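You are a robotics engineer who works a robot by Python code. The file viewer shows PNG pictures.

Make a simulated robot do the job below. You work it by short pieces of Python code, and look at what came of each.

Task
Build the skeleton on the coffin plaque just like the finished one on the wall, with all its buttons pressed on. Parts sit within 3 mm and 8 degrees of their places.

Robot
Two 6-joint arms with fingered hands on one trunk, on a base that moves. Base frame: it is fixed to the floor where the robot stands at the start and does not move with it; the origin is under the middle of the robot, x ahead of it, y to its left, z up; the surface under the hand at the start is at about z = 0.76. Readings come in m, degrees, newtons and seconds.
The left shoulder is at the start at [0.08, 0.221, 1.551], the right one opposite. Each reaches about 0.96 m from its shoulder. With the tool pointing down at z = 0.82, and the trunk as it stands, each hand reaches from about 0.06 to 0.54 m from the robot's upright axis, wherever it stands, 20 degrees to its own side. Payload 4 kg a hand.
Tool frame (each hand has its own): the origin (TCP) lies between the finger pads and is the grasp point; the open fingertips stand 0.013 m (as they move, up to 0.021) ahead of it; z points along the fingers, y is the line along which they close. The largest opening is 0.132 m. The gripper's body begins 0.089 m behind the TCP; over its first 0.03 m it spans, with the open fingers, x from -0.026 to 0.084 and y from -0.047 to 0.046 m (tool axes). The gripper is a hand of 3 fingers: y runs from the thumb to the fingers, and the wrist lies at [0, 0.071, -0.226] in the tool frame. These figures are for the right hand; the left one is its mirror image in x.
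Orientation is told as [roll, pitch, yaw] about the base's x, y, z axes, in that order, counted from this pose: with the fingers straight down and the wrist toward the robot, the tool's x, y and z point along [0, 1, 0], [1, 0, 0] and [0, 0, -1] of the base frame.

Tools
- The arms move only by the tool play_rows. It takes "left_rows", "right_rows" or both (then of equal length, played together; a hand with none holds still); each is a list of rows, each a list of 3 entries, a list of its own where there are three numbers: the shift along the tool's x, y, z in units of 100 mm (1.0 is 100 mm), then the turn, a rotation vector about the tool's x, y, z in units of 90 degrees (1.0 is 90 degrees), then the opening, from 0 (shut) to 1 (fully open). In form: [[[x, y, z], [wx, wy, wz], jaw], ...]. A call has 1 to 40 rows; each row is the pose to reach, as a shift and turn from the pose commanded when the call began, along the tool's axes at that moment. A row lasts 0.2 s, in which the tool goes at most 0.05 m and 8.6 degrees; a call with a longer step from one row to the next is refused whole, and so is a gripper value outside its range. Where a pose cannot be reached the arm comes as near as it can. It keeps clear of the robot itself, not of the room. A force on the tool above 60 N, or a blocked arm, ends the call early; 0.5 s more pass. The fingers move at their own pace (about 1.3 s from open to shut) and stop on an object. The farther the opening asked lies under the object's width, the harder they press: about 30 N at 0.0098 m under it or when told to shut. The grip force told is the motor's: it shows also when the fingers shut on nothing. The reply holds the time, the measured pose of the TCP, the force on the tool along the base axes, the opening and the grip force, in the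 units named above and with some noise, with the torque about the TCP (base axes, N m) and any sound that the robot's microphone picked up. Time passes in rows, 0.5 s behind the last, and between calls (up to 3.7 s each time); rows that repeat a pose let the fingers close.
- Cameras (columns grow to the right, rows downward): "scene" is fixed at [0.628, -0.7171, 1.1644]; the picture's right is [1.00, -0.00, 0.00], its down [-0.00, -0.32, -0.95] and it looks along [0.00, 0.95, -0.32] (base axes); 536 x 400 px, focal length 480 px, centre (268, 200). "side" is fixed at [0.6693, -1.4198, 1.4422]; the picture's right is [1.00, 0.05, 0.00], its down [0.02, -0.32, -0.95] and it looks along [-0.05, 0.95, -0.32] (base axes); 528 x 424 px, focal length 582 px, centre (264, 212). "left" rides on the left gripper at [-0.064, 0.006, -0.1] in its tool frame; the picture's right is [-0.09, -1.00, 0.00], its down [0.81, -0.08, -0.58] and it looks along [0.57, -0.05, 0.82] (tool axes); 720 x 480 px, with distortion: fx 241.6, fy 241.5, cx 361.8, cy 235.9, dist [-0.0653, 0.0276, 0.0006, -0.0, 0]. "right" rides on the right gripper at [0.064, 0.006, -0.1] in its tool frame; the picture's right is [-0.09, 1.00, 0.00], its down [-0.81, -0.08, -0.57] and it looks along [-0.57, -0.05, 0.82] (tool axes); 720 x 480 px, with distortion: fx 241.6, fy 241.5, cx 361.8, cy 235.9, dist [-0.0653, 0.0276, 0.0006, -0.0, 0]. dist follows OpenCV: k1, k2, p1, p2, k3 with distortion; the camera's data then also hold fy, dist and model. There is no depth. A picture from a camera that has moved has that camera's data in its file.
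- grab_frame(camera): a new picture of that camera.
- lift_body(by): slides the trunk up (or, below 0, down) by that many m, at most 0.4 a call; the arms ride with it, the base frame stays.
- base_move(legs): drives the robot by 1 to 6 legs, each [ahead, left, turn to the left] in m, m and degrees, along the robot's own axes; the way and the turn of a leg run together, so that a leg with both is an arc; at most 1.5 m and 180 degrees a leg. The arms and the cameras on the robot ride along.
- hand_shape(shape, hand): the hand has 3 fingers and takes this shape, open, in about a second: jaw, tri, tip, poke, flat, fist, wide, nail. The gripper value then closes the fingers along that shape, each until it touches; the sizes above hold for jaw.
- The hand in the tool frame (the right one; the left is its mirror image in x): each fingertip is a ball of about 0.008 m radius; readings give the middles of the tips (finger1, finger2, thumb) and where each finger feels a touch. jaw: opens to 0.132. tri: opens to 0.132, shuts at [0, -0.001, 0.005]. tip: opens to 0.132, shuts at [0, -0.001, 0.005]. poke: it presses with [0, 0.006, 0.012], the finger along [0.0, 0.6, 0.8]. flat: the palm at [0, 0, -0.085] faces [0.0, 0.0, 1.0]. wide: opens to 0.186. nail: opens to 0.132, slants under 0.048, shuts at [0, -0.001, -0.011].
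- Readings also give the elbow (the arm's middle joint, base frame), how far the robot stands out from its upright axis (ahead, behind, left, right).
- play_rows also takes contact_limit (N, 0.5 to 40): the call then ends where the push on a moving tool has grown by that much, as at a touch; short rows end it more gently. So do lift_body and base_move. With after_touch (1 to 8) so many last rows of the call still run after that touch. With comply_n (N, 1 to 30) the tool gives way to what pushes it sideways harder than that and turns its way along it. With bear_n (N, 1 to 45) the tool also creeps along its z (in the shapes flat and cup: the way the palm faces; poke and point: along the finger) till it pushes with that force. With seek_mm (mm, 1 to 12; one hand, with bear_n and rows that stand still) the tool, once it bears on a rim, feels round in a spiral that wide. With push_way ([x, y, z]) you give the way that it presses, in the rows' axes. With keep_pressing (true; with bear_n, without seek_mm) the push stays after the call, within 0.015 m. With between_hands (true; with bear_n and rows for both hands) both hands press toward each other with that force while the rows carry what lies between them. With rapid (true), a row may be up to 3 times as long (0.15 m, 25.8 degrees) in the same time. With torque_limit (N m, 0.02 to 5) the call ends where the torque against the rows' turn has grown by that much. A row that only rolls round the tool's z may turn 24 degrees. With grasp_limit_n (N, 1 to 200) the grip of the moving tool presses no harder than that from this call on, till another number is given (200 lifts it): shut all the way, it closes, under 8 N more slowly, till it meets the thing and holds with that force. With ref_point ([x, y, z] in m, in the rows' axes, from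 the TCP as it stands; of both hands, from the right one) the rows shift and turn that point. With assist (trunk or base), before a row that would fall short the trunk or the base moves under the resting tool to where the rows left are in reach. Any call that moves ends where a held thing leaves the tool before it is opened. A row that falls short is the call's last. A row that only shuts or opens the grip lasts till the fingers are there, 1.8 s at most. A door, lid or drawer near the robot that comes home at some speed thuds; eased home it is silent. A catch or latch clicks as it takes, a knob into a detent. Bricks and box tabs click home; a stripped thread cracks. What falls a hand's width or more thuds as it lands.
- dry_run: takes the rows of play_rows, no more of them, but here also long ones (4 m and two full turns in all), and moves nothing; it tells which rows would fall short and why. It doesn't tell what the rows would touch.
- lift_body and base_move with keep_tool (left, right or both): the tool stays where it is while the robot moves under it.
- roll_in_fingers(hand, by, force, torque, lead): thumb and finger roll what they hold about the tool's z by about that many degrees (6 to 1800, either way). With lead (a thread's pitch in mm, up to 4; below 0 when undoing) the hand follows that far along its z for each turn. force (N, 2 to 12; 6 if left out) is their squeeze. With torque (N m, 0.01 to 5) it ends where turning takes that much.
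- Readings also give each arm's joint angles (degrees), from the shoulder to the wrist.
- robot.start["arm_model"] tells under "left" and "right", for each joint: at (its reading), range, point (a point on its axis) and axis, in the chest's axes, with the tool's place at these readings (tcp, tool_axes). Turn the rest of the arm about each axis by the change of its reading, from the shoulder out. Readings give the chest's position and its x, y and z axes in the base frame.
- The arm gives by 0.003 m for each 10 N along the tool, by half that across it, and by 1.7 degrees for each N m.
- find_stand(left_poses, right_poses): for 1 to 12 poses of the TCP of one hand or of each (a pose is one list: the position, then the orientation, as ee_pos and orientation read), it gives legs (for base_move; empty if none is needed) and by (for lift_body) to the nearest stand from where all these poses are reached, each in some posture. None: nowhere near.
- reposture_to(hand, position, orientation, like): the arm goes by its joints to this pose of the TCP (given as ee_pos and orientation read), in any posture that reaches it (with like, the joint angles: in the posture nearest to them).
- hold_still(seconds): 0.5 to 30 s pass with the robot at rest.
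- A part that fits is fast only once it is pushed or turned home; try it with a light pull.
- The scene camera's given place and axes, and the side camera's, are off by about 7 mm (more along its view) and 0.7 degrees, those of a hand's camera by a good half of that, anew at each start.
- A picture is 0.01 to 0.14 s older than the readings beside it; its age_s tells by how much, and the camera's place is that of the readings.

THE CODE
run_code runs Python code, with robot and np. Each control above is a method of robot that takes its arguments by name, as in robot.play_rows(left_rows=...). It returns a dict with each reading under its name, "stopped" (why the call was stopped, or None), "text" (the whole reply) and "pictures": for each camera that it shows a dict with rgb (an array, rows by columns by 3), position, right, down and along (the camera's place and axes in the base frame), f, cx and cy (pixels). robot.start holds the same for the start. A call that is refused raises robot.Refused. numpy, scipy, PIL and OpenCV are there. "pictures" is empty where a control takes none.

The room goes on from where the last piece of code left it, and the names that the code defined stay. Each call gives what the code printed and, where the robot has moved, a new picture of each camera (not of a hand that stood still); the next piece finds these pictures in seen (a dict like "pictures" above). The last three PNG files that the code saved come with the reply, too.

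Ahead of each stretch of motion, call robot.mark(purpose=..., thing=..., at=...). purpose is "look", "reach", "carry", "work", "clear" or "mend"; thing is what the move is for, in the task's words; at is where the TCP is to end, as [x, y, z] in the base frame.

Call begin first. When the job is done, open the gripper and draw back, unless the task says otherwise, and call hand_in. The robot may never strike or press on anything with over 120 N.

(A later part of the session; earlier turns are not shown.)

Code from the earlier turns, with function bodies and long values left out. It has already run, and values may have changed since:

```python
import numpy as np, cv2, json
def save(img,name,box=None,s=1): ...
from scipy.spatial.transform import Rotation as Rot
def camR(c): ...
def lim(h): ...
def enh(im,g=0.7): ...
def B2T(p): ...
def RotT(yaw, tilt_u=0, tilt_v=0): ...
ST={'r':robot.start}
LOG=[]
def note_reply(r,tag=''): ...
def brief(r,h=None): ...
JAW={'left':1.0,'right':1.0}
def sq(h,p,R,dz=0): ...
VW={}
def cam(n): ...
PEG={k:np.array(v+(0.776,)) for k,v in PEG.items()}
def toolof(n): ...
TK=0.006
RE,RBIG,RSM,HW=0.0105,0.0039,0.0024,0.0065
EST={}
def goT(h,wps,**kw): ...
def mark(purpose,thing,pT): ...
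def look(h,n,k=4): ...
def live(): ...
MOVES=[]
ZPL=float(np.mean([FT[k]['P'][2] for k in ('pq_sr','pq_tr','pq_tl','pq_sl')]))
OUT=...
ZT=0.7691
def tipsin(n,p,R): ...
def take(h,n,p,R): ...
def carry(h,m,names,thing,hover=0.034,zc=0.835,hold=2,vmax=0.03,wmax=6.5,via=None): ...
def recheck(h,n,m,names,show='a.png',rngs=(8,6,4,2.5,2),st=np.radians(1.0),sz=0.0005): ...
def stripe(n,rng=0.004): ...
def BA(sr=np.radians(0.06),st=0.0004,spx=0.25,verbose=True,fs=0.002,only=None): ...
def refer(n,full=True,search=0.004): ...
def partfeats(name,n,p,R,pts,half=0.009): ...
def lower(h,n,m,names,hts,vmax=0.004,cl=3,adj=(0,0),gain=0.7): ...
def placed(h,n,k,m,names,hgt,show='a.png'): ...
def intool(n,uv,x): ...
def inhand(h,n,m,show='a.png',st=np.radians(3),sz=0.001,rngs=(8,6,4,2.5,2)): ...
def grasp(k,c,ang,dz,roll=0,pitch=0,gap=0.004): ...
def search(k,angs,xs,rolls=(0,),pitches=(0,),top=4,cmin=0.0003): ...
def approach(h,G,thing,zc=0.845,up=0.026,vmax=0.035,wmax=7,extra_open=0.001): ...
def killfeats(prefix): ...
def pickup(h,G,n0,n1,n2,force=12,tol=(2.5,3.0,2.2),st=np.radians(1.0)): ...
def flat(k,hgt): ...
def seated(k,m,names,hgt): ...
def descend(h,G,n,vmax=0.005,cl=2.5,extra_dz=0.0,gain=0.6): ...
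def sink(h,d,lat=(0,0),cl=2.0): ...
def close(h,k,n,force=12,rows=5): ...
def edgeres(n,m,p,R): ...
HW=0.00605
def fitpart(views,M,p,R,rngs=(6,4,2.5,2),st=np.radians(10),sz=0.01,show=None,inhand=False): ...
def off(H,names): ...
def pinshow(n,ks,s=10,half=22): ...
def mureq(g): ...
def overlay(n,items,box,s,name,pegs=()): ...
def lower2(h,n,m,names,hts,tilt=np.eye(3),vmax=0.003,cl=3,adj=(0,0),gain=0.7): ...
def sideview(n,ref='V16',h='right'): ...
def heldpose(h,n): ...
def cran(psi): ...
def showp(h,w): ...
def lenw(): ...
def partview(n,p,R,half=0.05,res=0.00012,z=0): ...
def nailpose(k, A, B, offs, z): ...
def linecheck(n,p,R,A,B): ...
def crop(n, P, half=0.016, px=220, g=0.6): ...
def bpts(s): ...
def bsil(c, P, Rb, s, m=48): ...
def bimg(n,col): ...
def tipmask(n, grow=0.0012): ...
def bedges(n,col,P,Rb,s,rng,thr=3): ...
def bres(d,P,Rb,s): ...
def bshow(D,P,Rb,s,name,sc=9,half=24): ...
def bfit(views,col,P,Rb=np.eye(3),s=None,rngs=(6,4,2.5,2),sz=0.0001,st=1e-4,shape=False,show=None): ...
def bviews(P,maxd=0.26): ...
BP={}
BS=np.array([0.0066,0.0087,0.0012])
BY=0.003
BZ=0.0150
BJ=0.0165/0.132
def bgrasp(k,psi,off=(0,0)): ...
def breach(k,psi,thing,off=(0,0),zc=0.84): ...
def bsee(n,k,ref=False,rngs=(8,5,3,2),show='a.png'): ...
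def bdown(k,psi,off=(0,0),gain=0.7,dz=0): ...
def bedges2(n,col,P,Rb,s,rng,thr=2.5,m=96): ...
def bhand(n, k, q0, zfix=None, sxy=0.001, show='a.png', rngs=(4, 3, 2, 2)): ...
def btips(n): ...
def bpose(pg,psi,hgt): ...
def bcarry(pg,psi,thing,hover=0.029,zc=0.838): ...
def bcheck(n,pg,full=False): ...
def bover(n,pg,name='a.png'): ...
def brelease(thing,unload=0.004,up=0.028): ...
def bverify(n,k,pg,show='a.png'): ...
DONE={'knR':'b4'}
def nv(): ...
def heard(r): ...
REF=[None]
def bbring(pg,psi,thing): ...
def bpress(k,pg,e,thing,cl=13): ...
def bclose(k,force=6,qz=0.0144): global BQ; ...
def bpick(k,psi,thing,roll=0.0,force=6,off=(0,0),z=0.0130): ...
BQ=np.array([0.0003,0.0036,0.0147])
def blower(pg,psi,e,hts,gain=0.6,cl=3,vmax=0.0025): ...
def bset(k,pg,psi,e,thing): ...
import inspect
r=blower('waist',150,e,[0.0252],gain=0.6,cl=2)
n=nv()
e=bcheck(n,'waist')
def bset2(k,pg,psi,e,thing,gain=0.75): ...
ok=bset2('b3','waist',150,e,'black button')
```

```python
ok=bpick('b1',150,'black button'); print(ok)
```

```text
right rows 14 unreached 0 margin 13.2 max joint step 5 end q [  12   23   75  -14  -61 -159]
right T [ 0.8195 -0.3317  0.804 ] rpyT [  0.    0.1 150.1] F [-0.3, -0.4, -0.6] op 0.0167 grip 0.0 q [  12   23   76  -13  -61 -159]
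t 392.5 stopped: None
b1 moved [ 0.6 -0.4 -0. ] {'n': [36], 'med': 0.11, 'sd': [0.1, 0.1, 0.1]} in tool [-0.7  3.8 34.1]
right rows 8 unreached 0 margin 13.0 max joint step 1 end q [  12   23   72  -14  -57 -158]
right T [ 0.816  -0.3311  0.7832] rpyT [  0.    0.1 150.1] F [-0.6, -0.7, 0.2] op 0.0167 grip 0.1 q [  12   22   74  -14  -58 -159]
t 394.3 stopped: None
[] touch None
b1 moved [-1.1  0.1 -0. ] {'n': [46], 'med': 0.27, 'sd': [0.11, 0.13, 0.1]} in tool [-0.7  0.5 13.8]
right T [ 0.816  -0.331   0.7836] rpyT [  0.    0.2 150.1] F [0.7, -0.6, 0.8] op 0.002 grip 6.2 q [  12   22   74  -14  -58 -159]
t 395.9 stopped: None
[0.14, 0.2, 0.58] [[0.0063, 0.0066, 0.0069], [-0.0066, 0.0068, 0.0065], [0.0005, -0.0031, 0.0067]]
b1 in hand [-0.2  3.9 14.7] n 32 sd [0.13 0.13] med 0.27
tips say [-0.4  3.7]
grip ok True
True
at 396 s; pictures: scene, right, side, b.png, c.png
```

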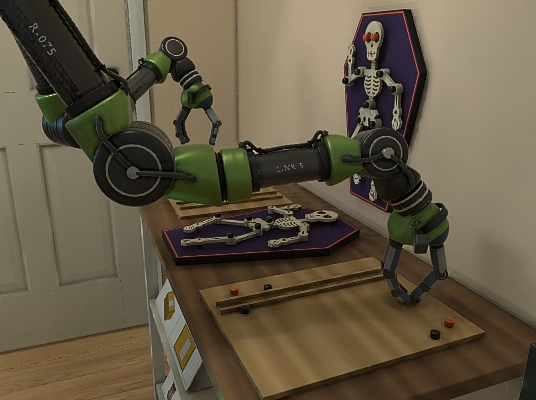

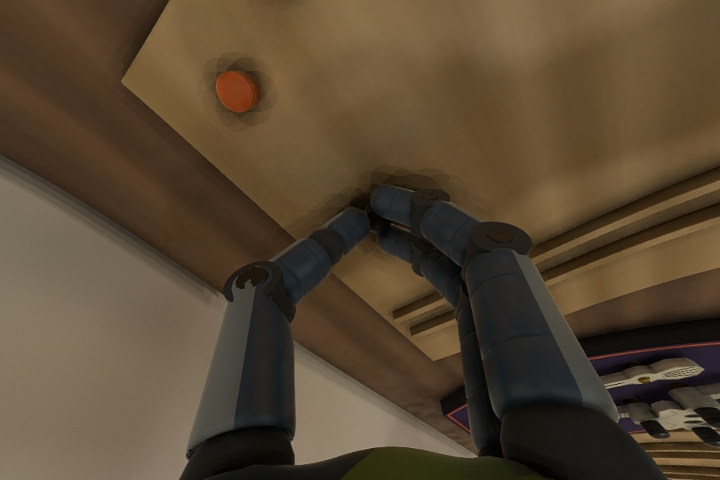

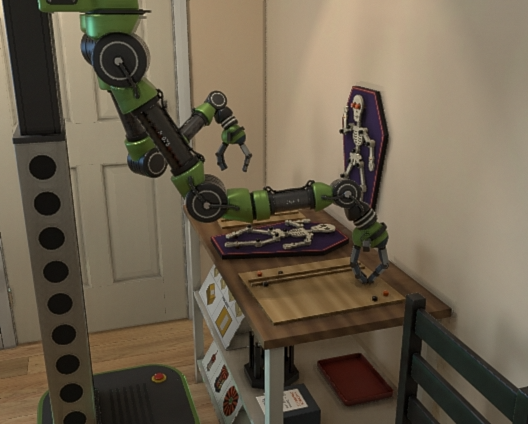

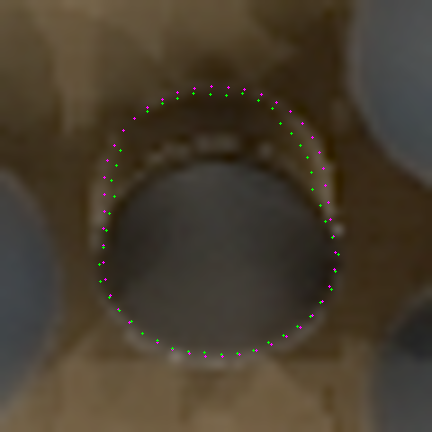

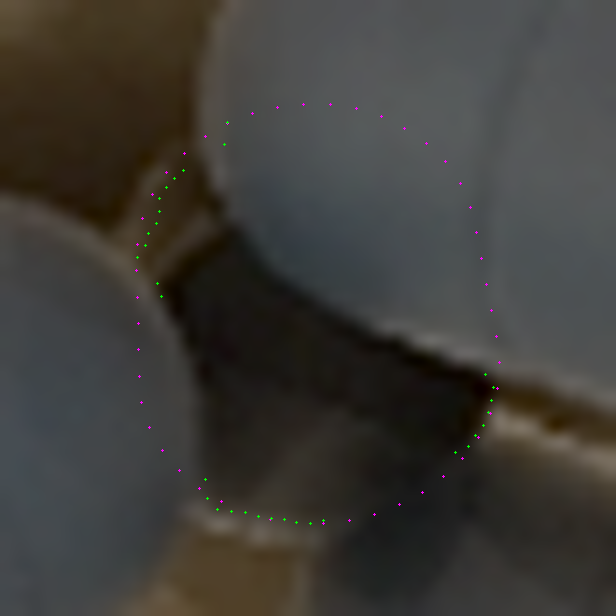

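```python
e=bbring('shL',150,'black button')
```

```text
right rows 18 unreached 0 margin 12.8 max joint step 4 end q [ -31   29   69  -35  -78 -118]
right T [ 0.7972 -0.0661  0.8361] rpyT [ -0.4  -0.4 149.6] F [0.4, 0.6, 0.4] op 0.0 grip 5.5 q [ -18   22   83  -29  -78 -132]
t 398.8 stopped: stopped in row 13 (right hand): the held thing left the tool; the commanded pose is now the measured one
[] None
  V97 3 pts rms 0.26 worst w_br 0.4; 9 line pts rms 0.06 e [-0.01  0.05 -0.02] [0.6 0.5 0.4]
button bottom minus peg [  13.  -127.8   42.7] tips say [ 0.1 10.3]
at 399 s; pictures: scene, right, side, a.png
```

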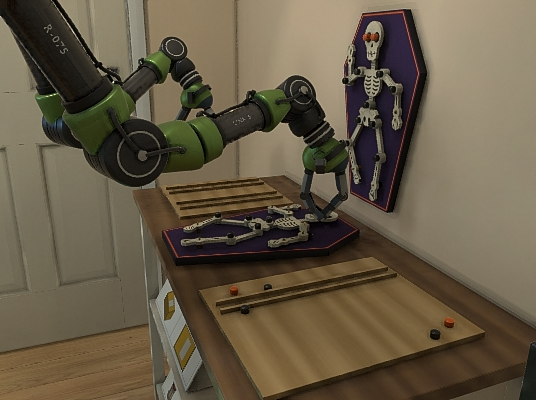

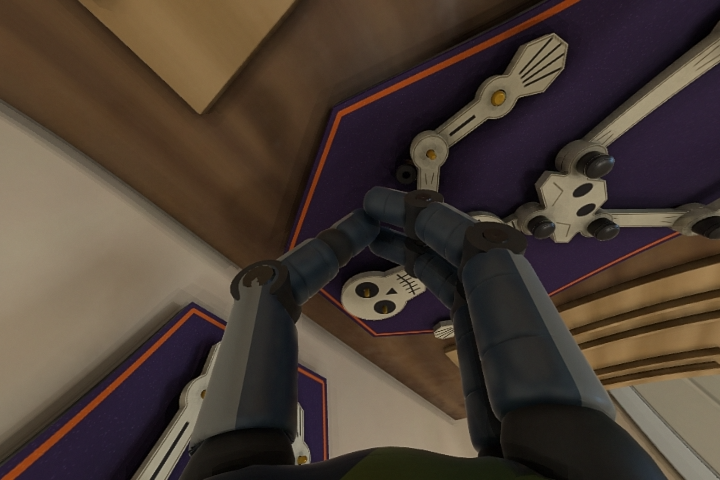

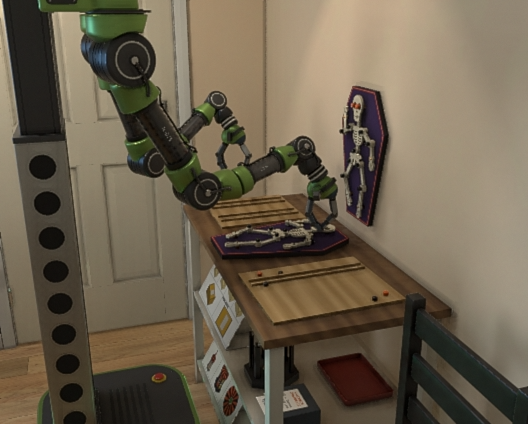

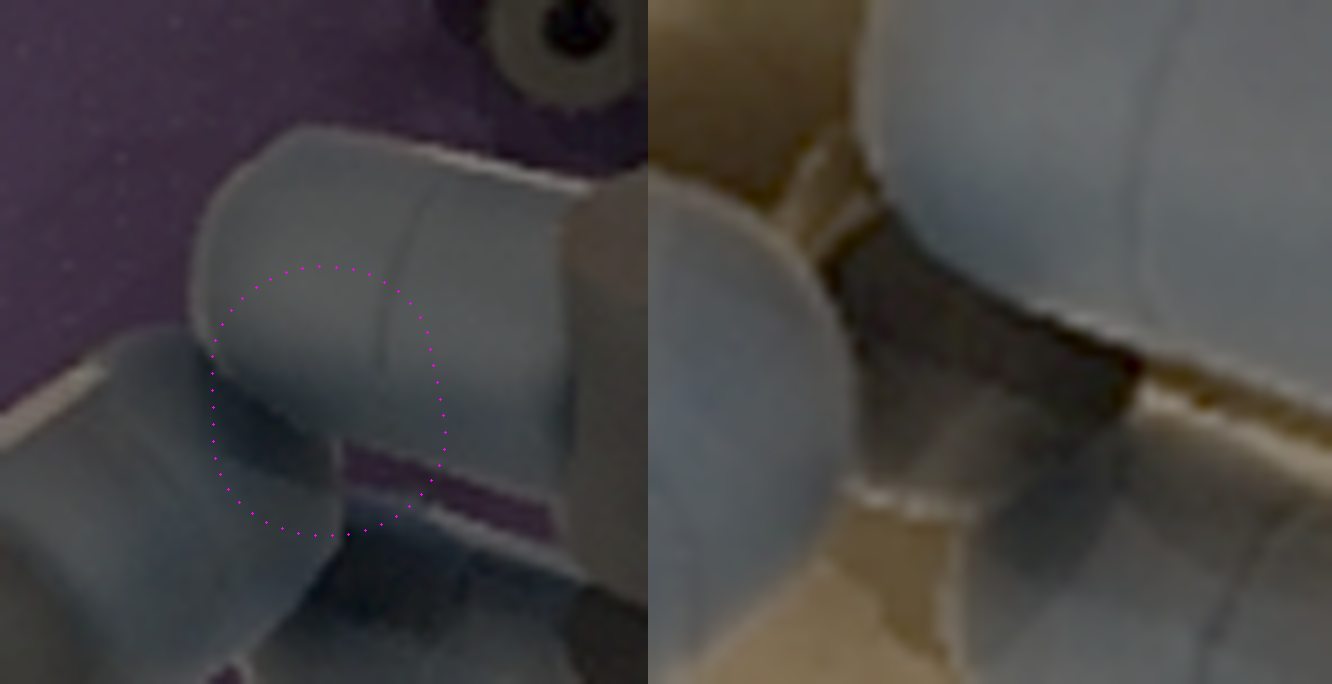

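```python
print(r.keys() if isinstance(r,dict) else r)
print(ST['r']['text'])
ims=[robot.grab_frame(camera='right')['pictures']['right'] for i in range(6)]
av=np.mean([i['rgb'].astype(float) for i in ims],0).astype(np.uint8)
save(cv2.resize(enh(av[135:215,365:465],0.5),None,fx=10,fy=10,interpolation=cv2.INTER_CUBIC),'a.png')
sc_=[robot.grab_frame(camera='scene')['pictures']['scene'] for i in range(6)]
av2=np.mean([i['rgb'].astype(float) for i in sc_],0).astype(np.uint8)
save(cv2.resize(enh(av2[200:265,260:365],0.6),None,fx=10,fy=10,interpolation=cv2.INTER_CUBIC),'b.png')
print(BS,BY,BZ,BJ)
```

```text
dict_keys(['stopped', 'text', 't', 'left_ee_pos', 'left_orientation', 'left_contact_force', 'left_ft_torque', 'left_opening', 'left_grasp_force', 'left_shape', 'left_fingertips', 'left_joint angles', 'left_elbow', 'right_ee_pos', 'right_orientation', 'right_contact_force', 'right_ft_torque', 'right_opening', 'right_grasp_force', 'right_shape', 'right_fingertips', 'right_touch', 'right_joint angles', 'right_elbow', "right joints allow a turn about the tool's z of", 'trunk travel left (down, up)', 'robot x, y, heading', 'stands out', 'chest position', 'chest axes', 'pictures'])
t: 398.8
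left_ee_pos: [0.4726, 0.6252, 0.908]
left_orientation: [0.2, 0.0, 160.4]
left_contact_force: [0.0, -0.2, -0.1]
left_ft_torque: [0.01, -0.03, 0.03]
left_opening: 0.0652
left_grasp_force: 0.0
left_shape: jaw
left_fingertips: [[-0.0117, 0.041, 0.0048], [0.0129, 0.0411, 0.0052], [-0.0005, -0.0418, 0.0043]]
left_joint angles: [30.3, 11.9, 0.0, 110.4, 38.6, -103.2, 125.1]
left_elbow: [0.2061, 0.4059, 0.9814]
right_ee_pos: [0.7703, 0.2159, 0.8361]
right_orientation: [-0.4, -0.4, 170.0]
right_contact_force: [0.4, 0.6, 0.4]
right_ft_torque: [0.04, 0.0, -0.02]
right_opening: 0.0
right_grasp_force: 5.5
right_shape: jaw
right_fingertips: [[0.0117, 0.0052, 0.0045], [-0.0115, 0.0051, 0.0041], [-0.0004, -0.0046, 0.0011]]
right_joint angles: [-17.6, 22.3, 0.0, 82.9, -29.0, -77.7, -132.3]
right_elbow: [0.4333, 0.0125, 1.0112]
right joints allow a turn about the tool's z of: [70.0, -30.0]
trunk travel left (down, up): [-0.596, 0.244]
robot x, y, heading: [0.1414, 0.0847, 20.4]
stands out: [0.687, 0.29, 0.497, 0.311]
chest position: [0.1435, 0.0869, 1.3442]
chest axes: [[0.9358, 0.3524, -0.0026], [-0.3524, 0.9358, -0.0002], [0.0023, 0.0011, 1.0]]
stopped in row 13 (right hand): the held thing left the tool; the commanded pose is now the measured one
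[0.0066 0.0087 0.0012] 0.003 0.015 0.125
at 399 s; pictures: a.png, b.png
```

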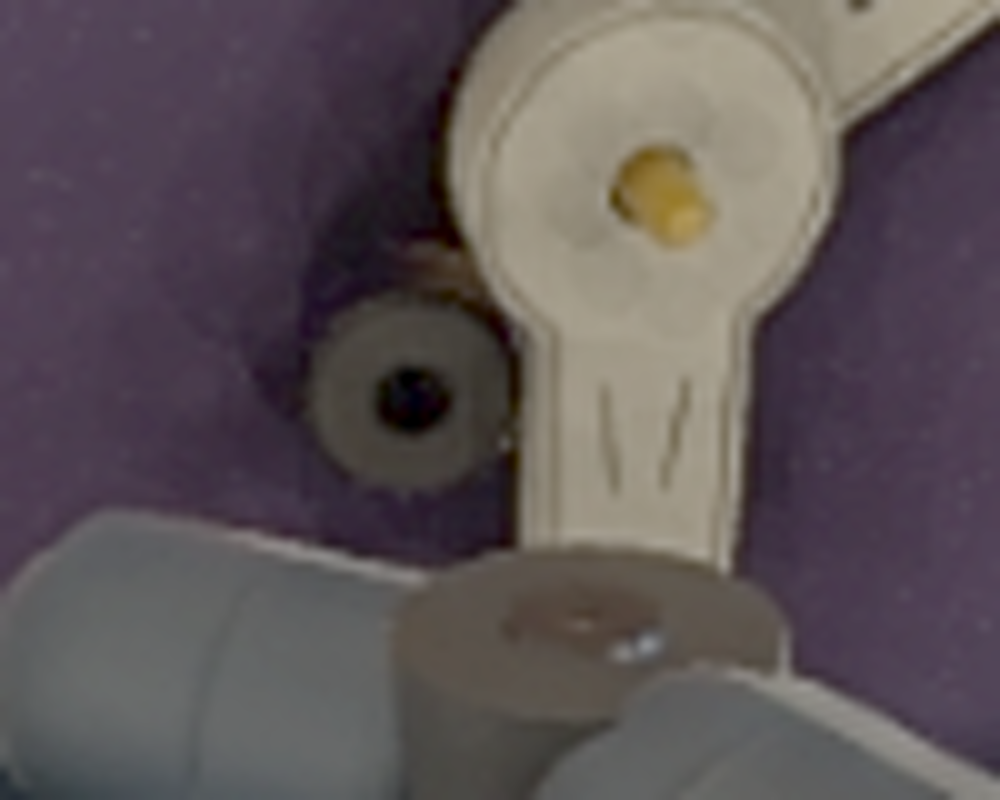

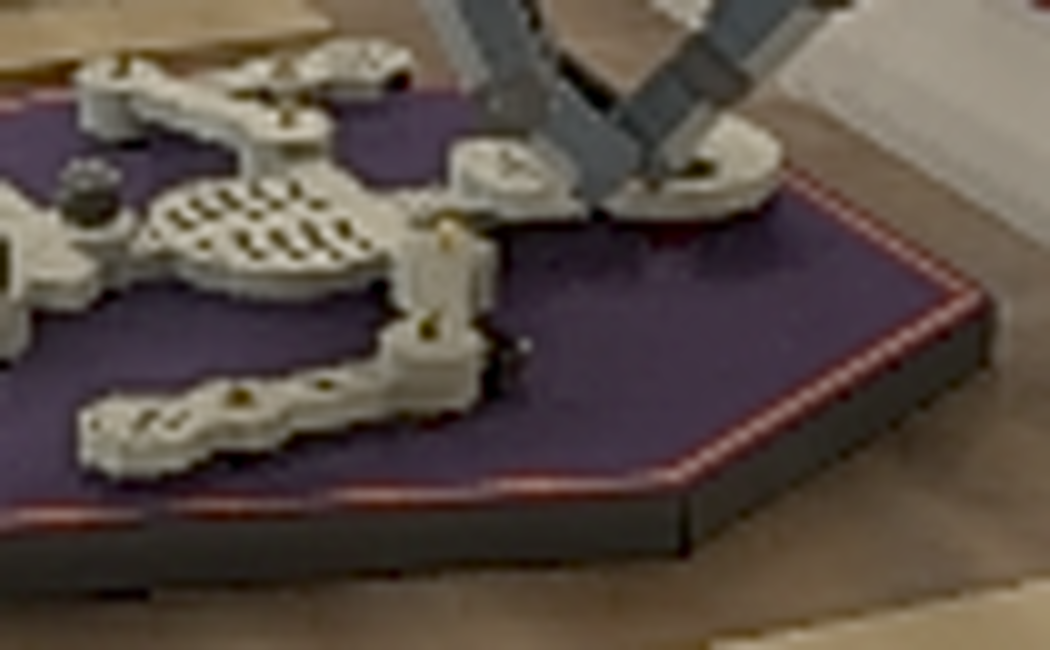

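```python
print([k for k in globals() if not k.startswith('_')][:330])
c=cam('V97'); print(c['position'])
def backz(c,uv,z):
    K=np.array([[c['f'],0,c['cx']],[0,c.get('fy',c['f']),c['cy']],[0,0,1]]); 
    xy=cv2.undistortPoints(np.array(uv,float).reshape(-1,1,2),K,np.array(c.get('dist',[0,0,0,0,0]),float)).reshape(-1,2)
    d=np.c_[xy,np.ones(len(xy))]@camR(c); s=(z-c['position'][2])/d[:,2]; return c['position']+d*s[:,None]
uv=np.array([[365+41.1-0.5,135+39.9-0.5],[365+31.0-0.5,135+39.5-0.5],[365+51.6-0.5,135+39.5-0.5],[365+41-0.5,135+29.6-0.5],[365+41-0.5,135+49.3-0.5]])
for z in (0.0087,0.0099,0.011):
    W=backz(c,uv,ZPL+z); print(z,np.round((W[:,:2]-PEG['elR'][:2])*1e3,1).tolist())
es=(PEG['shR']-PEG['elR'])[:2]; Ls=np.linalg.norm(es); es/=Ls; et=np.array([es[1],-es[0]])
W=backz(c,uv,ZPL+0.0099)[:,:2]-PEG['elR'][:2]; print(np.round(np.c_[W@es,W@et]*1e3,1))
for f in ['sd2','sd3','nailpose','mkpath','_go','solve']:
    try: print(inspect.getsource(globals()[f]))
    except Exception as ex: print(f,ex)
print(OUT.keys()); print(np.round(np.array(OUT['upper'])*1e3,1).tolist() if not isinstance(OUT['upper'],dict) else OUT['upper'])
```

```text
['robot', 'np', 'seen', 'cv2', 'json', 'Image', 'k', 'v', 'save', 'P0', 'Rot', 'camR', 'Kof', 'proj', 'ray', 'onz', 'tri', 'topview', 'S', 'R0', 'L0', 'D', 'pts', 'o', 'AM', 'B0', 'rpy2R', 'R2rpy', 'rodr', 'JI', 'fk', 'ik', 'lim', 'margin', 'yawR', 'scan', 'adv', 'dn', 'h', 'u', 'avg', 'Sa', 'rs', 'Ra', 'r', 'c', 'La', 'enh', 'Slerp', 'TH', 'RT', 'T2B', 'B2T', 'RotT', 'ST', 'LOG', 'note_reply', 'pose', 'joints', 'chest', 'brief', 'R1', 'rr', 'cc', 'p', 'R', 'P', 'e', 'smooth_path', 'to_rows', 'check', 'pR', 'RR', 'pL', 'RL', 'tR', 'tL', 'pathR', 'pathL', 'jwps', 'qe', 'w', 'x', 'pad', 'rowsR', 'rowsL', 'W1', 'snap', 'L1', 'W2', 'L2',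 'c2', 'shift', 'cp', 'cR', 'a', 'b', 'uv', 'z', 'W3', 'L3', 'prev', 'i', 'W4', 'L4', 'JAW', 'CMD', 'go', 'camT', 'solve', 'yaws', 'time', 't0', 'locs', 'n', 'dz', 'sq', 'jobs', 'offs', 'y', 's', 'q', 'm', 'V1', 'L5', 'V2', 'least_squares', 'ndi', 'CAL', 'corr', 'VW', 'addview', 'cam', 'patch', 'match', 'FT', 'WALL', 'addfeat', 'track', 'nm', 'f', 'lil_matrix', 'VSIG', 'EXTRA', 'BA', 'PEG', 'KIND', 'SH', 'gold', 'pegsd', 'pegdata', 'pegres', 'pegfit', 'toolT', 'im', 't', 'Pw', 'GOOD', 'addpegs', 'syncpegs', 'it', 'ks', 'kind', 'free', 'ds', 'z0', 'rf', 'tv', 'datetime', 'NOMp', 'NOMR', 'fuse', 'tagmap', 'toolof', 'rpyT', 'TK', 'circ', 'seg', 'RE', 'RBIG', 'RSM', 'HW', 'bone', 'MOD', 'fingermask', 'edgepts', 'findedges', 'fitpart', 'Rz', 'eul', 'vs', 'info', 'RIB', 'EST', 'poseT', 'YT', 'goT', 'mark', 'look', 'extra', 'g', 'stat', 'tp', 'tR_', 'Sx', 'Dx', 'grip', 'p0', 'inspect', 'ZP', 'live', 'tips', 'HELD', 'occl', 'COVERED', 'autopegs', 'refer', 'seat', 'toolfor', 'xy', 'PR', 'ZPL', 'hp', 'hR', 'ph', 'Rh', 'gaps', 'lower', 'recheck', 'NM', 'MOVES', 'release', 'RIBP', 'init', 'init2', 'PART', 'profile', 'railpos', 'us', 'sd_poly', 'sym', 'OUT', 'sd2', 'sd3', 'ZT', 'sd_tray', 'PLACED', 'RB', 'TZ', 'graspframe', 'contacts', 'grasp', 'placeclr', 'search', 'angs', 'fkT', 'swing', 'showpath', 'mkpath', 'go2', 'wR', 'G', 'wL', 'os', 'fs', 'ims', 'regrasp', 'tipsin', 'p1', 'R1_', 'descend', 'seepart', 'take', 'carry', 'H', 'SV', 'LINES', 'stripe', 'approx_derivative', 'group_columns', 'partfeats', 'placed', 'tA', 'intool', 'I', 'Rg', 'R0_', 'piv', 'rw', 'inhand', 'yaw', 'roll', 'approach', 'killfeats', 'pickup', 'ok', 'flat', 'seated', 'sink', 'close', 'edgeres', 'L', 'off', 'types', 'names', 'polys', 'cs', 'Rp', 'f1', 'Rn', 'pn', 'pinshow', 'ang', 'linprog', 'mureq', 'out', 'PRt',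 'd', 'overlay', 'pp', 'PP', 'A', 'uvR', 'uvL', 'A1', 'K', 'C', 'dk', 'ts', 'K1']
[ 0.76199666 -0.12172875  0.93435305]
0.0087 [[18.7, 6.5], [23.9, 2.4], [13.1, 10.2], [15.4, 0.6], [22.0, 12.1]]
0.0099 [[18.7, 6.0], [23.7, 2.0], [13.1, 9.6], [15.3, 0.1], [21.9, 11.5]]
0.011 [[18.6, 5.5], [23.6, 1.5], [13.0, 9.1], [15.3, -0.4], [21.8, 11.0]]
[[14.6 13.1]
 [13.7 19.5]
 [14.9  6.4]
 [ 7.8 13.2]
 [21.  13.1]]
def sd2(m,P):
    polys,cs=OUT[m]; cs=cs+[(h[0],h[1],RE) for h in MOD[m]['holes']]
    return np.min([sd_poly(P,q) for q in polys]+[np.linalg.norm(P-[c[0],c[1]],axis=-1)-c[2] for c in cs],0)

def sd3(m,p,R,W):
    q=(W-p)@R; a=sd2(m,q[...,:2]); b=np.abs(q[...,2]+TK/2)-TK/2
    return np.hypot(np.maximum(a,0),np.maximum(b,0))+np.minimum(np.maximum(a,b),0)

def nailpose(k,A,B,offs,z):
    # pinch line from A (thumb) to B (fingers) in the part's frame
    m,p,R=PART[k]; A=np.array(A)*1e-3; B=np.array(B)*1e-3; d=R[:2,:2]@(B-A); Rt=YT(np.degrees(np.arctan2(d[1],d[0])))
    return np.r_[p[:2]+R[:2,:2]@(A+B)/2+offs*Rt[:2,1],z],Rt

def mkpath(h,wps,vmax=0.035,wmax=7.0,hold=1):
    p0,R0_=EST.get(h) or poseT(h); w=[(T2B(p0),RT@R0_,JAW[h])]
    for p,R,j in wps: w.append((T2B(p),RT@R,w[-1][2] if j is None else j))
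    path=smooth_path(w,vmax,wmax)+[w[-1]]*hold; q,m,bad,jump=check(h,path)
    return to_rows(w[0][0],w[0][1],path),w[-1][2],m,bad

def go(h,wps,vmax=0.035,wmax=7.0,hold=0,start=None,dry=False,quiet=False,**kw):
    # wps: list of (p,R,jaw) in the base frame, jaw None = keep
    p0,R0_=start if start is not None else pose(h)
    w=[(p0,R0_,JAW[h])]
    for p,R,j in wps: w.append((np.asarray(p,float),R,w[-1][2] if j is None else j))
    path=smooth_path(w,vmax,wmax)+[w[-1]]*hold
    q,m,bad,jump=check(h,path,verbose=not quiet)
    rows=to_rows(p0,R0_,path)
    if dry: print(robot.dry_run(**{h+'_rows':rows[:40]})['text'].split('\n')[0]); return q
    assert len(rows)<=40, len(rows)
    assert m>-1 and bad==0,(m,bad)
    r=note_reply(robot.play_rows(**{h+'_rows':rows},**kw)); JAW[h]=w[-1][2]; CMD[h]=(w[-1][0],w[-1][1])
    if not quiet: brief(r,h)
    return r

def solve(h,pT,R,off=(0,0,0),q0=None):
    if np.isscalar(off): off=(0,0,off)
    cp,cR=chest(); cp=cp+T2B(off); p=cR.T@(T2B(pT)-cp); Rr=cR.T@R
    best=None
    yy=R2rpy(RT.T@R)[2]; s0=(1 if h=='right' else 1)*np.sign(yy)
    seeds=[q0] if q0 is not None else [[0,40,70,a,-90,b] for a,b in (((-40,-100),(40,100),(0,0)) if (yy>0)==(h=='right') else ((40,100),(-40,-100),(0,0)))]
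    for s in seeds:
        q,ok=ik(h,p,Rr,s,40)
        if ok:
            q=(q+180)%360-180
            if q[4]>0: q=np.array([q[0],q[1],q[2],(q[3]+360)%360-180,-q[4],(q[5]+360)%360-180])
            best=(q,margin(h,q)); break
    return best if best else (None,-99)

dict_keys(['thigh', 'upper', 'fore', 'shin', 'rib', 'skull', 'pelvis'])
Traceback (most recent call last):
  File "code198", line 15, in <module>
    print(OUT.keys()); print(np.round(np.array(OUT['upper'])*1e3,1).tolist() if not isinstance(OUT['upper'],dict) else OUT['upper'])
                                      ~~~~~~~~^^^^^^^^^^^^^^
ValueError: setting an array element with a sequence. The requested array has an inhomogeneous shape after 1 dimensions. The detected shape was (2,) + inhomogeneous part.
at 399 s; pictures: none, as the robot has not moved
```

```python
print('HW',HW,'TK',TK,'RE',RE)
c=cam('V97'); tp,tR=toolof('V97')
def intoolx(uv,x):
    K=np.array([[c['f'],0,c['cx']],[0,c.get('fy',c['f']),c['cy']],[0,0,1]]); xy=cv2.undistortPoints(np.array(uv,float).reshape(-1,1,2),K,np.array(c['dist'],float)).reshape(2)
    d=tR.T@(np.r_[xy,1]@camR(c)); o=tR.T@(c['position']-tp); return np.round((o+d*(x-o[0])/d[0])*1e3,1)
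save(cv2.resize(enh(av[170:480,170:650],0.5),None,fx=2.6,fy=2.6,interpolation=cv2.INTER_CUBIC),'a.png')
for nm_,uv,x in (('th knuckle',(252,277),0.011),('f1 knuckle',(497,235),0.022),('f1 mid',(424,196),0.021)): print(nm_,intoolx(uv,x))
save(cv2.resize(enh(av2[90:235,265:375],0.6),None,fx=7,fy=7,interpolation=cv2.INTER_CUBIC),'b.png')
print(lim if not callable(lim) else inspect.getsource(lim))
B1=np.r_[backz(c,[[405.6,174.4]],ZPL+0.0099)[0][:2],ZPL]; print(B1)
for psi in range(-180,180,20): print(psi,sq('right',B1+[0,0,0.0143],RotT(psi)),'| L',sq('left',B1+[0,0,0.0143],RotT(psi)))
```

```text
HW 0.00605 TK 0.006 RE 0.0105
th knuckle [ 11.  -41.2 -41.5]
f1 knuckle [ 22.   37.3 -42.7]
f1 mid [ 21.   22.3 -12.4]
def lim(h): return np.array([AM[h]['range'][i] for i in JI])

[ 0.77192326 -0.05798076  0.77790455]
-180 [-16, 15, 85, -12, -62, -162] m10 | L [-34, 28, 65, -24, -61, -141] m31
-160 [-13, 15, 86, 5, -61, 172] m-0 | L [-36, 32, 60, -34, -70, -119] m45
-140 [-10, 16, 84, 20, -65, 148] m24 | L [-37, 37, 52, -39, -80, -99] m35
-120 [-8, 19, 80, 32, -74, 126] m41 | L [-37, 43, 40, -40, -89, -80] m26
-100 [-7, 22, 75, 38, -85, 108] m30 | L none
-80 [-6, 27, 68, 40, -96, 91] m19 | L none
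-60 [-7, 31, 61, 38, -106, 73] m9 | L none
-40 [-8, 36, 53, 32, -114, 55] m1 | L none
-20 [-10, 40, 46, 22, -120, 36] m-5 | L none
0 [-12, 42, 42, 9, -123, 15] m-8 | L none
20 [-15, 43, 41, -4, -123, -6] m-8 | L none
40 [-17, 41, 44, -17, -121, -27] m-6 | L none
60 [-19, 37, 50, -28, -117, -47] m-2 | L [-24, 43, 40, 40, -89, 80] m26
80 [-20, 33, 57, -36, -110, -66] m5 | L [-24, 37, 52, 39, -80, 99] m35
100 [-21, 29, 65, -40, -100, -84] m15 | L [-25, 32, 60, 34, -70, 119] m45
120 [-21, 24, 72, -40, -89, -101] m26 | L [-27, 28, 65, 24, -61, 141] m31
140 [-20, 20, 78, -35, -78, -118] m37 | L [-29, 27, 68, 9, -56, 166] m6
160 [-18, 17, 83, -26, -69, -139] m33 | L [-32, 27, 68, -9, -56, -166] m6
at 399 s; pictures: a.png, b.png
```

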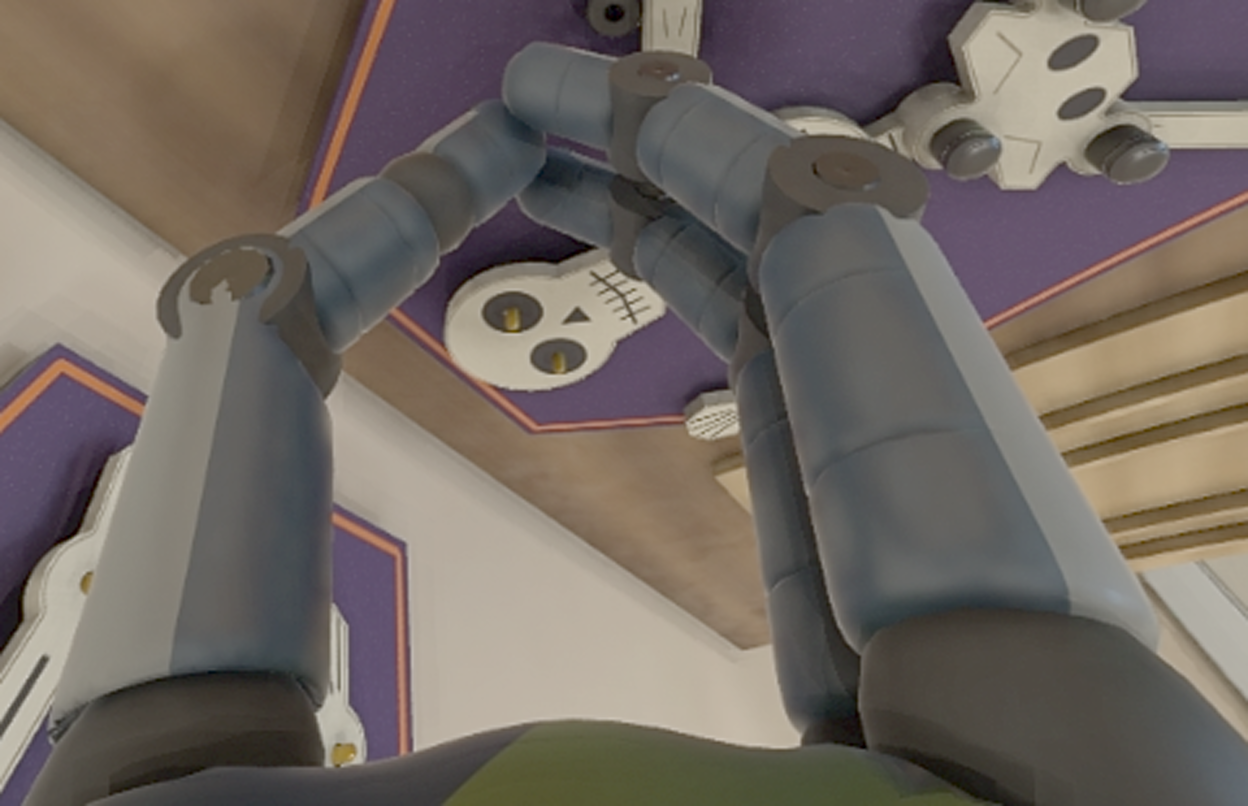

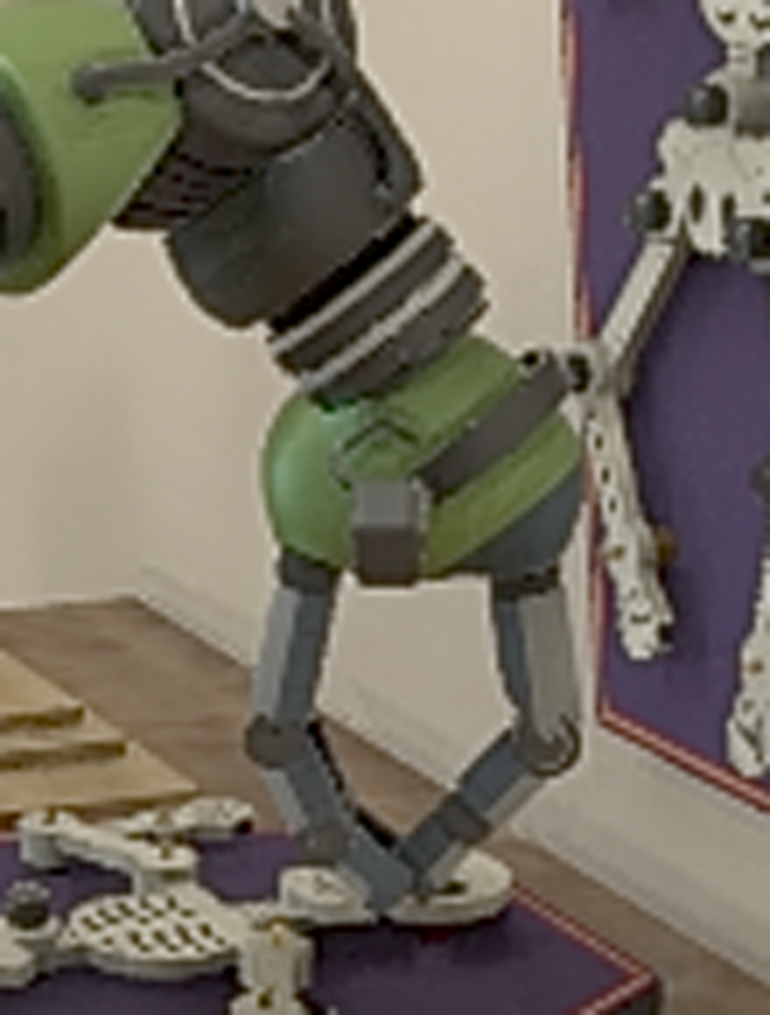

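```python
for l in LOG[-34:]:
    T=np.array(l['tips'])*1e3
    print(l['tag'],l['t'],'op %.1f'%(l['op']*1e3),'z %.1f'%((l['p'][2]-ZT)*1e3),np.round(B2T(l['p'])[:2],3),np.round(T[:,1],1),np.round(T[:,2],1))
for m in MOVES[-26:]:
    r_=m['r']; print(r_['t'],np.round(B2T(np.array(r_['right_ee_pos'])),4),r_['right_contact_force'],r_['right_opening'],r_['right_grasp_force'],(r_['stopped'] or '')[:60])
```

```text
V64 313.2 op 17.2 z 64.2 [ 0.612 -0.031] [ 17.1  16.3 -17.1] [4.9 5.4 3.4]
V65 316.4 op 17.2 z 37.0 [ 0.589 -0.393] [ 17.1  16.3 -17.1] [4.9 5.4 3.4]
V66 318.6 op 17.2 z 13.3 [ 0.593 -0.394] [ 17.1  16.3 -17.1] [4.9 5.4 3.4]
V67 319.8 op 5.0 z 13.0 [ 0.592 -0.394] [  8.6   8.7 -11.4] [4.1 5.  3.6]
V68 324.8 op 6.1 z 51.7 [0.622 0.093] [  8.6   7.7 -10.5] [4.1 4.3 3.1]
V69 326.5 op 6.6 z 41.7 [0.622 0.092] [  8.9   7.7 -10.5] [4.  4.3 3.1]
V70 330.6 op 16.9 z 65.0 [0.623 0.092] [ 15.6  16.2 -17.1] [5.5 4.8 3.2]
V71 334.2 op 17.2 z 33.7 [ 0.539 -0.373] [ 15.6  16.2 -17.1] [5.5 4.8 3.2]
V72 336.3 op 16.4 z 15.0 [ 0.539 -0.372] [ 15.6  16.2 -17.1] [5.5 4.8 3.2]
V73 338.6 op 2.4 z 15.0 [ 0.539 -0.371] [10.   9.8 -9.1] [5.5 4.7 4.3]
V74 343.1 op 2.4 z 51.1 [0.682 0.05 ] [10.   9.2 -9.1] [5.5 4.9 4.3]
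V75 343.8 op 2.4 z 50.5 [0.684 0.049] [10.   9.2 -9.1] [5.5 4.9 4.3]
V76 345.4 op 2.4 z 42.0 [0.683 0.049] [10.   9.2 -9.1] [5.5 4.9 4.3]
V77 349.3 op 16.9 z 65.8 [0.684 0.049] [ 17.1  16.6 -18.4] [5.1 5.8 4.2]
V78 353.0 op 16.9 z 36.8 [ 0.579 -0.428] [ 17.1  16.6 -18.4] [5.1 5.8 4.2]
V79 355.2 op 16.5 z 14.3 [ 0.579 -0.426] [ 17.1  16.1 -17.5] [5.1 5.  4.4]
V80 356.5 op 4.6 z 15.4 [ 0.579 -0.425] [10.8  8.  -9.7] [5.2 5.7 3.2]
V81 360.6 op 3.6 z 52.6 [ 0.681 -0.005] [10.8  6.6 -9.7] [5.2 5.3 3.2]
V82 362.3 op 3.7 z 47.1 [ 0.68  -0.005] [10.8  6.6 -9.7] [5.2 5.3 3.2]
V83 363.0 op 3.7 z 47.2 [ 0.681 -0.006] [10.8  6.6 -9.7] [5.2 5.3 3.2]
V84 364.8 op 3.6 z 43.2 [ 0.682 -0.006] [10.8  6.6 -9.3] [5.2 5.3 3.2]
V85 369.7 op 15.1 z 68.5 [ 0.684 -0.007] [ 16.   15.8 -16.6] [4.3 5.9 4. ]
V86 373.0 op 15.0 z 34.0 [ 0.683 -0.417] [ 16.   17.  -16.6] [4.3 6.2 4. ]
V87 375.5 op 16.3 z 13.8 [ 0.686 -0.414] [ 16.   16.3 -17.5] [4.3 6.3 3.6]
V88 377.3 op 3.3 z 14.1 [ 0.686 -0.414] [  9.    8.4 -10.9] [4.8 4.8 3.7]
V89 381.3 op 3.4 z 53.3 [0.718 0.022] [  9.    7.1 -10.9] [4.8 4.5 3.7]
V90 382.5 op 3.4 z 49.6 [0.717 0.024] [  9.    7.1 -10.9] [4.8 4.5 3.7]
V91 383.4 op 3.4 z 48.9 [0.718 0.023] [  9.    7.1 -10.9] [4.8 4.5 3.7]
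V92 385.1 op 3.4 z 42.0 [0.718 0.022] [  9.    7.1 -10.9] [4.8 4.5 3.7]
V93 389.1 op 16.7 z 66.1 [0.719 0.021] [ 15.2  16.1 -17.6] [5.2 5.3 4.2]
V94 392.5 op 16.7 z 34.9 [ 0.819 -0.332] [ 15.2  16.1 -17.6] [5.2 5.3 4.2]
V95 394.3 op 16.7 z 14.1 [ 0.816 -0.331] [ 15.2  16.1 -17.6] [5.2 5.3 4.2]
V96 395.9 op 2.0 z 14.5 [ 0.816 -0.331] [  7.2  10.2 -10.6] [4.4 5.7 3.3]
V97 398.8 op 0.0 z 67.0 [ 0.797 -0.066] [ 5.2  5.1 -4.6] [4.5 4.1 1.1]
324.8 [0.6218 0.0931 0.8208] [0.0, 0.3, -0.2] 0.0061 4.3 
326.5 [0.6216 0.092  0.8108] [0.8, 1.2, -0.1] 0.0066 4.1 
328.7 [0.6218 0.0932 0.809 ] [1.0, -1.9, 10.4] 0.0056 5.7 
334.2 [ 0.5391 -0.3731  0.8028] [0.1, -0.6, -0.3] 0.0172 0.0 
336.3 [ 0.539  -0.3717  0.7841] [1.1, 0.5, 1.6] 0.0164 0.0 stopped in row 8 (right hand): the force on the tool changed
343.1 [0.6819 0.0498 0.8202] [0.1, -0.3, 0.0] 0.0024 6.3 
343.8 [0.6843 0.0492 0.8196] [-1.0, -0.2, 0.3] 0.0024 6.1 
345.4 [0.6829 0.0495 0.8111] [-0.4, -1.0, 1.0] 0.0024 5.5 
347.4 [0.6836 0.05   0.809 ] [-1.3, -1.6, 12.3] 0.0035 5.6 
353.0 [ 0.5795 -0.4282  0.8059] [0.3, 0.2, 0.0] 0.0169 0.0 
355.2 [ 0.5785 -0.4256  0.7834] [0.3, 0.3, 1.8] 0.0165 0.1 stopped in row 9 (right hand): the force on the tool changed
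360.6 [ 0.6813 -0.0052  0.8217] [0.1, -0.4, -0.6] 0.0036 5.9 
362.3 [ 0.6799 -0.0049  0.8162] [0.6, -0.8, 0.4] 0.0037 6.3 stopped in row 6 (right hand): the force on the tool changed
363.0 [ 0.6807 -0.0055  0.8163] [0.6, 0.8, 1.2] 0.0037 6.1 
364.8 [ 0.6819 -0.0065  0.8123] [0.5, 0.8, 1.2] 0.0036 6.0 
367.1 [ 0.683  -0.0071  0.8097] [-0.4, -2.7, 3.8] 0.0028 6.3 stopped in row 9 (right hand): the force on the tool changed
373.0 [ 0.6834 -0.4173  0.8031] [0.0, 0.1, -0.4] 0.015 0.1 
375.5 [ 0.6857 -0.4138  0.7829] [0.8, -0.9, -0.2] 0.0163 0.0 stopped in row 8 (right hand): the force on the tool changed
381.3 [0.7182 0.0218 0.8224] [0.1, 0.2, 0.6] 0.0034 4.3 
382.5 [0.7173 0.0241 0.8187] [-0.1, -0.2, -0.1] 0.0034 4.0 
383.4 [0.7183 0.023  0.818 ] [0.9, 0.5, -0.7] 0.0034 4.4 
385.1 [0.7183 0.0224 0.8111] [0.8, -0.1, 0.3] 0.0034 4.1 
387.3 [0.7175 0.0225 0.8085] [-2.1, -1.7, 12.1] 0.0036 6.0 
392.5 [ 0.8195 -0.3317  0.804 ] [-0.3, -0.4, -0.6] 0.0167 0.0 
394.3 [ 0.816  -0.3311  0.7832] [-0.6, -0.7, 0.2] 0.0167 0.1 
398.8 [ 0.7972 -0.0661  0.8361] [0.4, 0.6, 0.4] 0.0 5.5 stopped in row 13 (right hand): the held thing left the tool
at 399 s; pictures: none, as the robot has not moved
```

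```python
BP['b1']=B1.copy(); FALLEN=B1.copy()
def bclose2(k,force=6):
    global BQ
    F=max(0,ST['r']['right_contact_force'][2]); up=float(np.clip(0.0003*(F-0.6),0,0.0008))
    r=note_reply(robot.play_rows(right_rows=[[[0,0,-up*10],[0,0,0],0.0]]*5,grasp_limit_n=force)); JAW['right']=0.0; brief(r,'right'); print(r.get('right_mean force'),r.get('right_touch'),r['right_fingertips'])
    n=nv(); look('right',n); VW[n]['out']=True; EST['right']=toolof(n)
    c=btips(n); q=bhand(n,k,np.r_[c,0.0143],show='c.png'); print('tips say',np.round(c*1e3,1)); BQ=np.r_[0.5*(q[:2]+c),q[2]]; REF[0]=n
    T=r.get('right_touch'); ok=isinstance(T,list) and len(T)==3 and all(isinstance(a,list) for a in T) and r['right_grasp_force']>4 and np.linalg.norm(q[:2]-c)<0.0015 and r['right_opening']>0.0029
    print('grip ok',ok); return ok
def bpick2(k,psi,thing,roll=0.0,force=6,off=(0,0),z=0.0108):
    r=breach(k,psi,thing,off=off); n=nv(); q=bsee(n,k,ref=False,show=None)
    if np.hypot(q[0]-off[0],q[1]-BY-off[1])>0.006: print('button is elsewhere'); return False
    t,Rt=bgrasp(k,psi,off); Rt=Rt@Rot.from_euler('x',roll,degrees=True).as_matrix(); e=t-EST['right'][0]; t=t-0.35*np.r_[e[:2],0]; t[2]=ZT+z
    r=goT('right',[(t+[0,0,0.009],Rt,None),(t,Rt,None)],vmax=0.004,wmax=2,contact_limit=1.8,hold=1); print(heard(r),'touch' ,r.get('right_touch'))
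    n=nv(); q=bsee(n,k,rngs=(5,3,2),show='b.png')
    if not r['stopped']: print('no tray contact'); return False
    if not (abs(q[0]-off[0])<0.002 and abs(q[1]-BY-off[1])<0.0028 and q[2]<0.016): print('NOT closing'); return False
    return bclose2(k,force)
print(sq('right',np.r_[BP['o1'][:2],ZT+0.014],RotT(143)))
ok=bpick2('o1',143,'orange button'); print(ok)
```

```text
[19, 29, 64, -15, -55, -157] m15
right rows 14 unreached 0 margin 13.8 max joint step 5 end q [  19   29   66  -14  -58 -158]
right T [ 0.8288 -0.4119  0.8054] rpyT [ -0.2   0.  143.2] F [-0.1, 0.2, 0.0] op 0.0166 grip 0.1 q [  19   29   68  -13  -58 -159]
t 401.8 stopped: None
o1 moved [ 0.2  0.6 -0. ] {'n': [36], 'med': 0.15, 'sd': [0.11, 0.11, 0.1]} in tool [-0.5  4.2 35.7]
right rows 10 unreached 0 margin 13.9 max joint step 1 end q [  19   29   62  -15  -54 -157]
right T [ 0.8282 -0.4118  0.7841] rpyT [  0.4   0.2 143.2] F [0.7, -0.2, -0.6] op 0.017 grip 0.2 q [  19   29   64  -15  -55 -157]
t 404.4 stopped: stopped in row 10 (right hand): the force on the tool changed by as much as was asked; the commanded pose now lies on the row's line, as far along as the tool got
[] touch None
o1 moved [-0.  -0.5 -0. ] {'n': [41], 'med': 0.21, 'sd': [0.1, 0.11, 0.1]} in tool [-1.2  3.6 14.4]
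right T [ 0.8282 -0.4118  0.7842] rpyT [  0.4   0.2 143.2] F [0.1, 0.3, 0.7] op 0.0032 grip 6.2 q [  19   29   64  -15  -55 -157]
t 405.9 stopped: None
[0.04, 0.12, 0.42] [[0.0058, 0.0065, 0.0061], [-0.0059, 0.0072, 0.0062], [-0.0001, -0.0031, 0.0051]] [[0.0118, 0.0098, 0.0048], [-0.0125, 0.0096, 0.0045], [-0.0006, -0.0103, 0.0039]]
o1 in hand [-0.2  4.3 14.3] n 54 sd [0.12 0.12] med 0.41
tips say [-0.3  4.4]
grip ok True
True
at 406 s; pictures: scene, right, side, b.png, c.png
```

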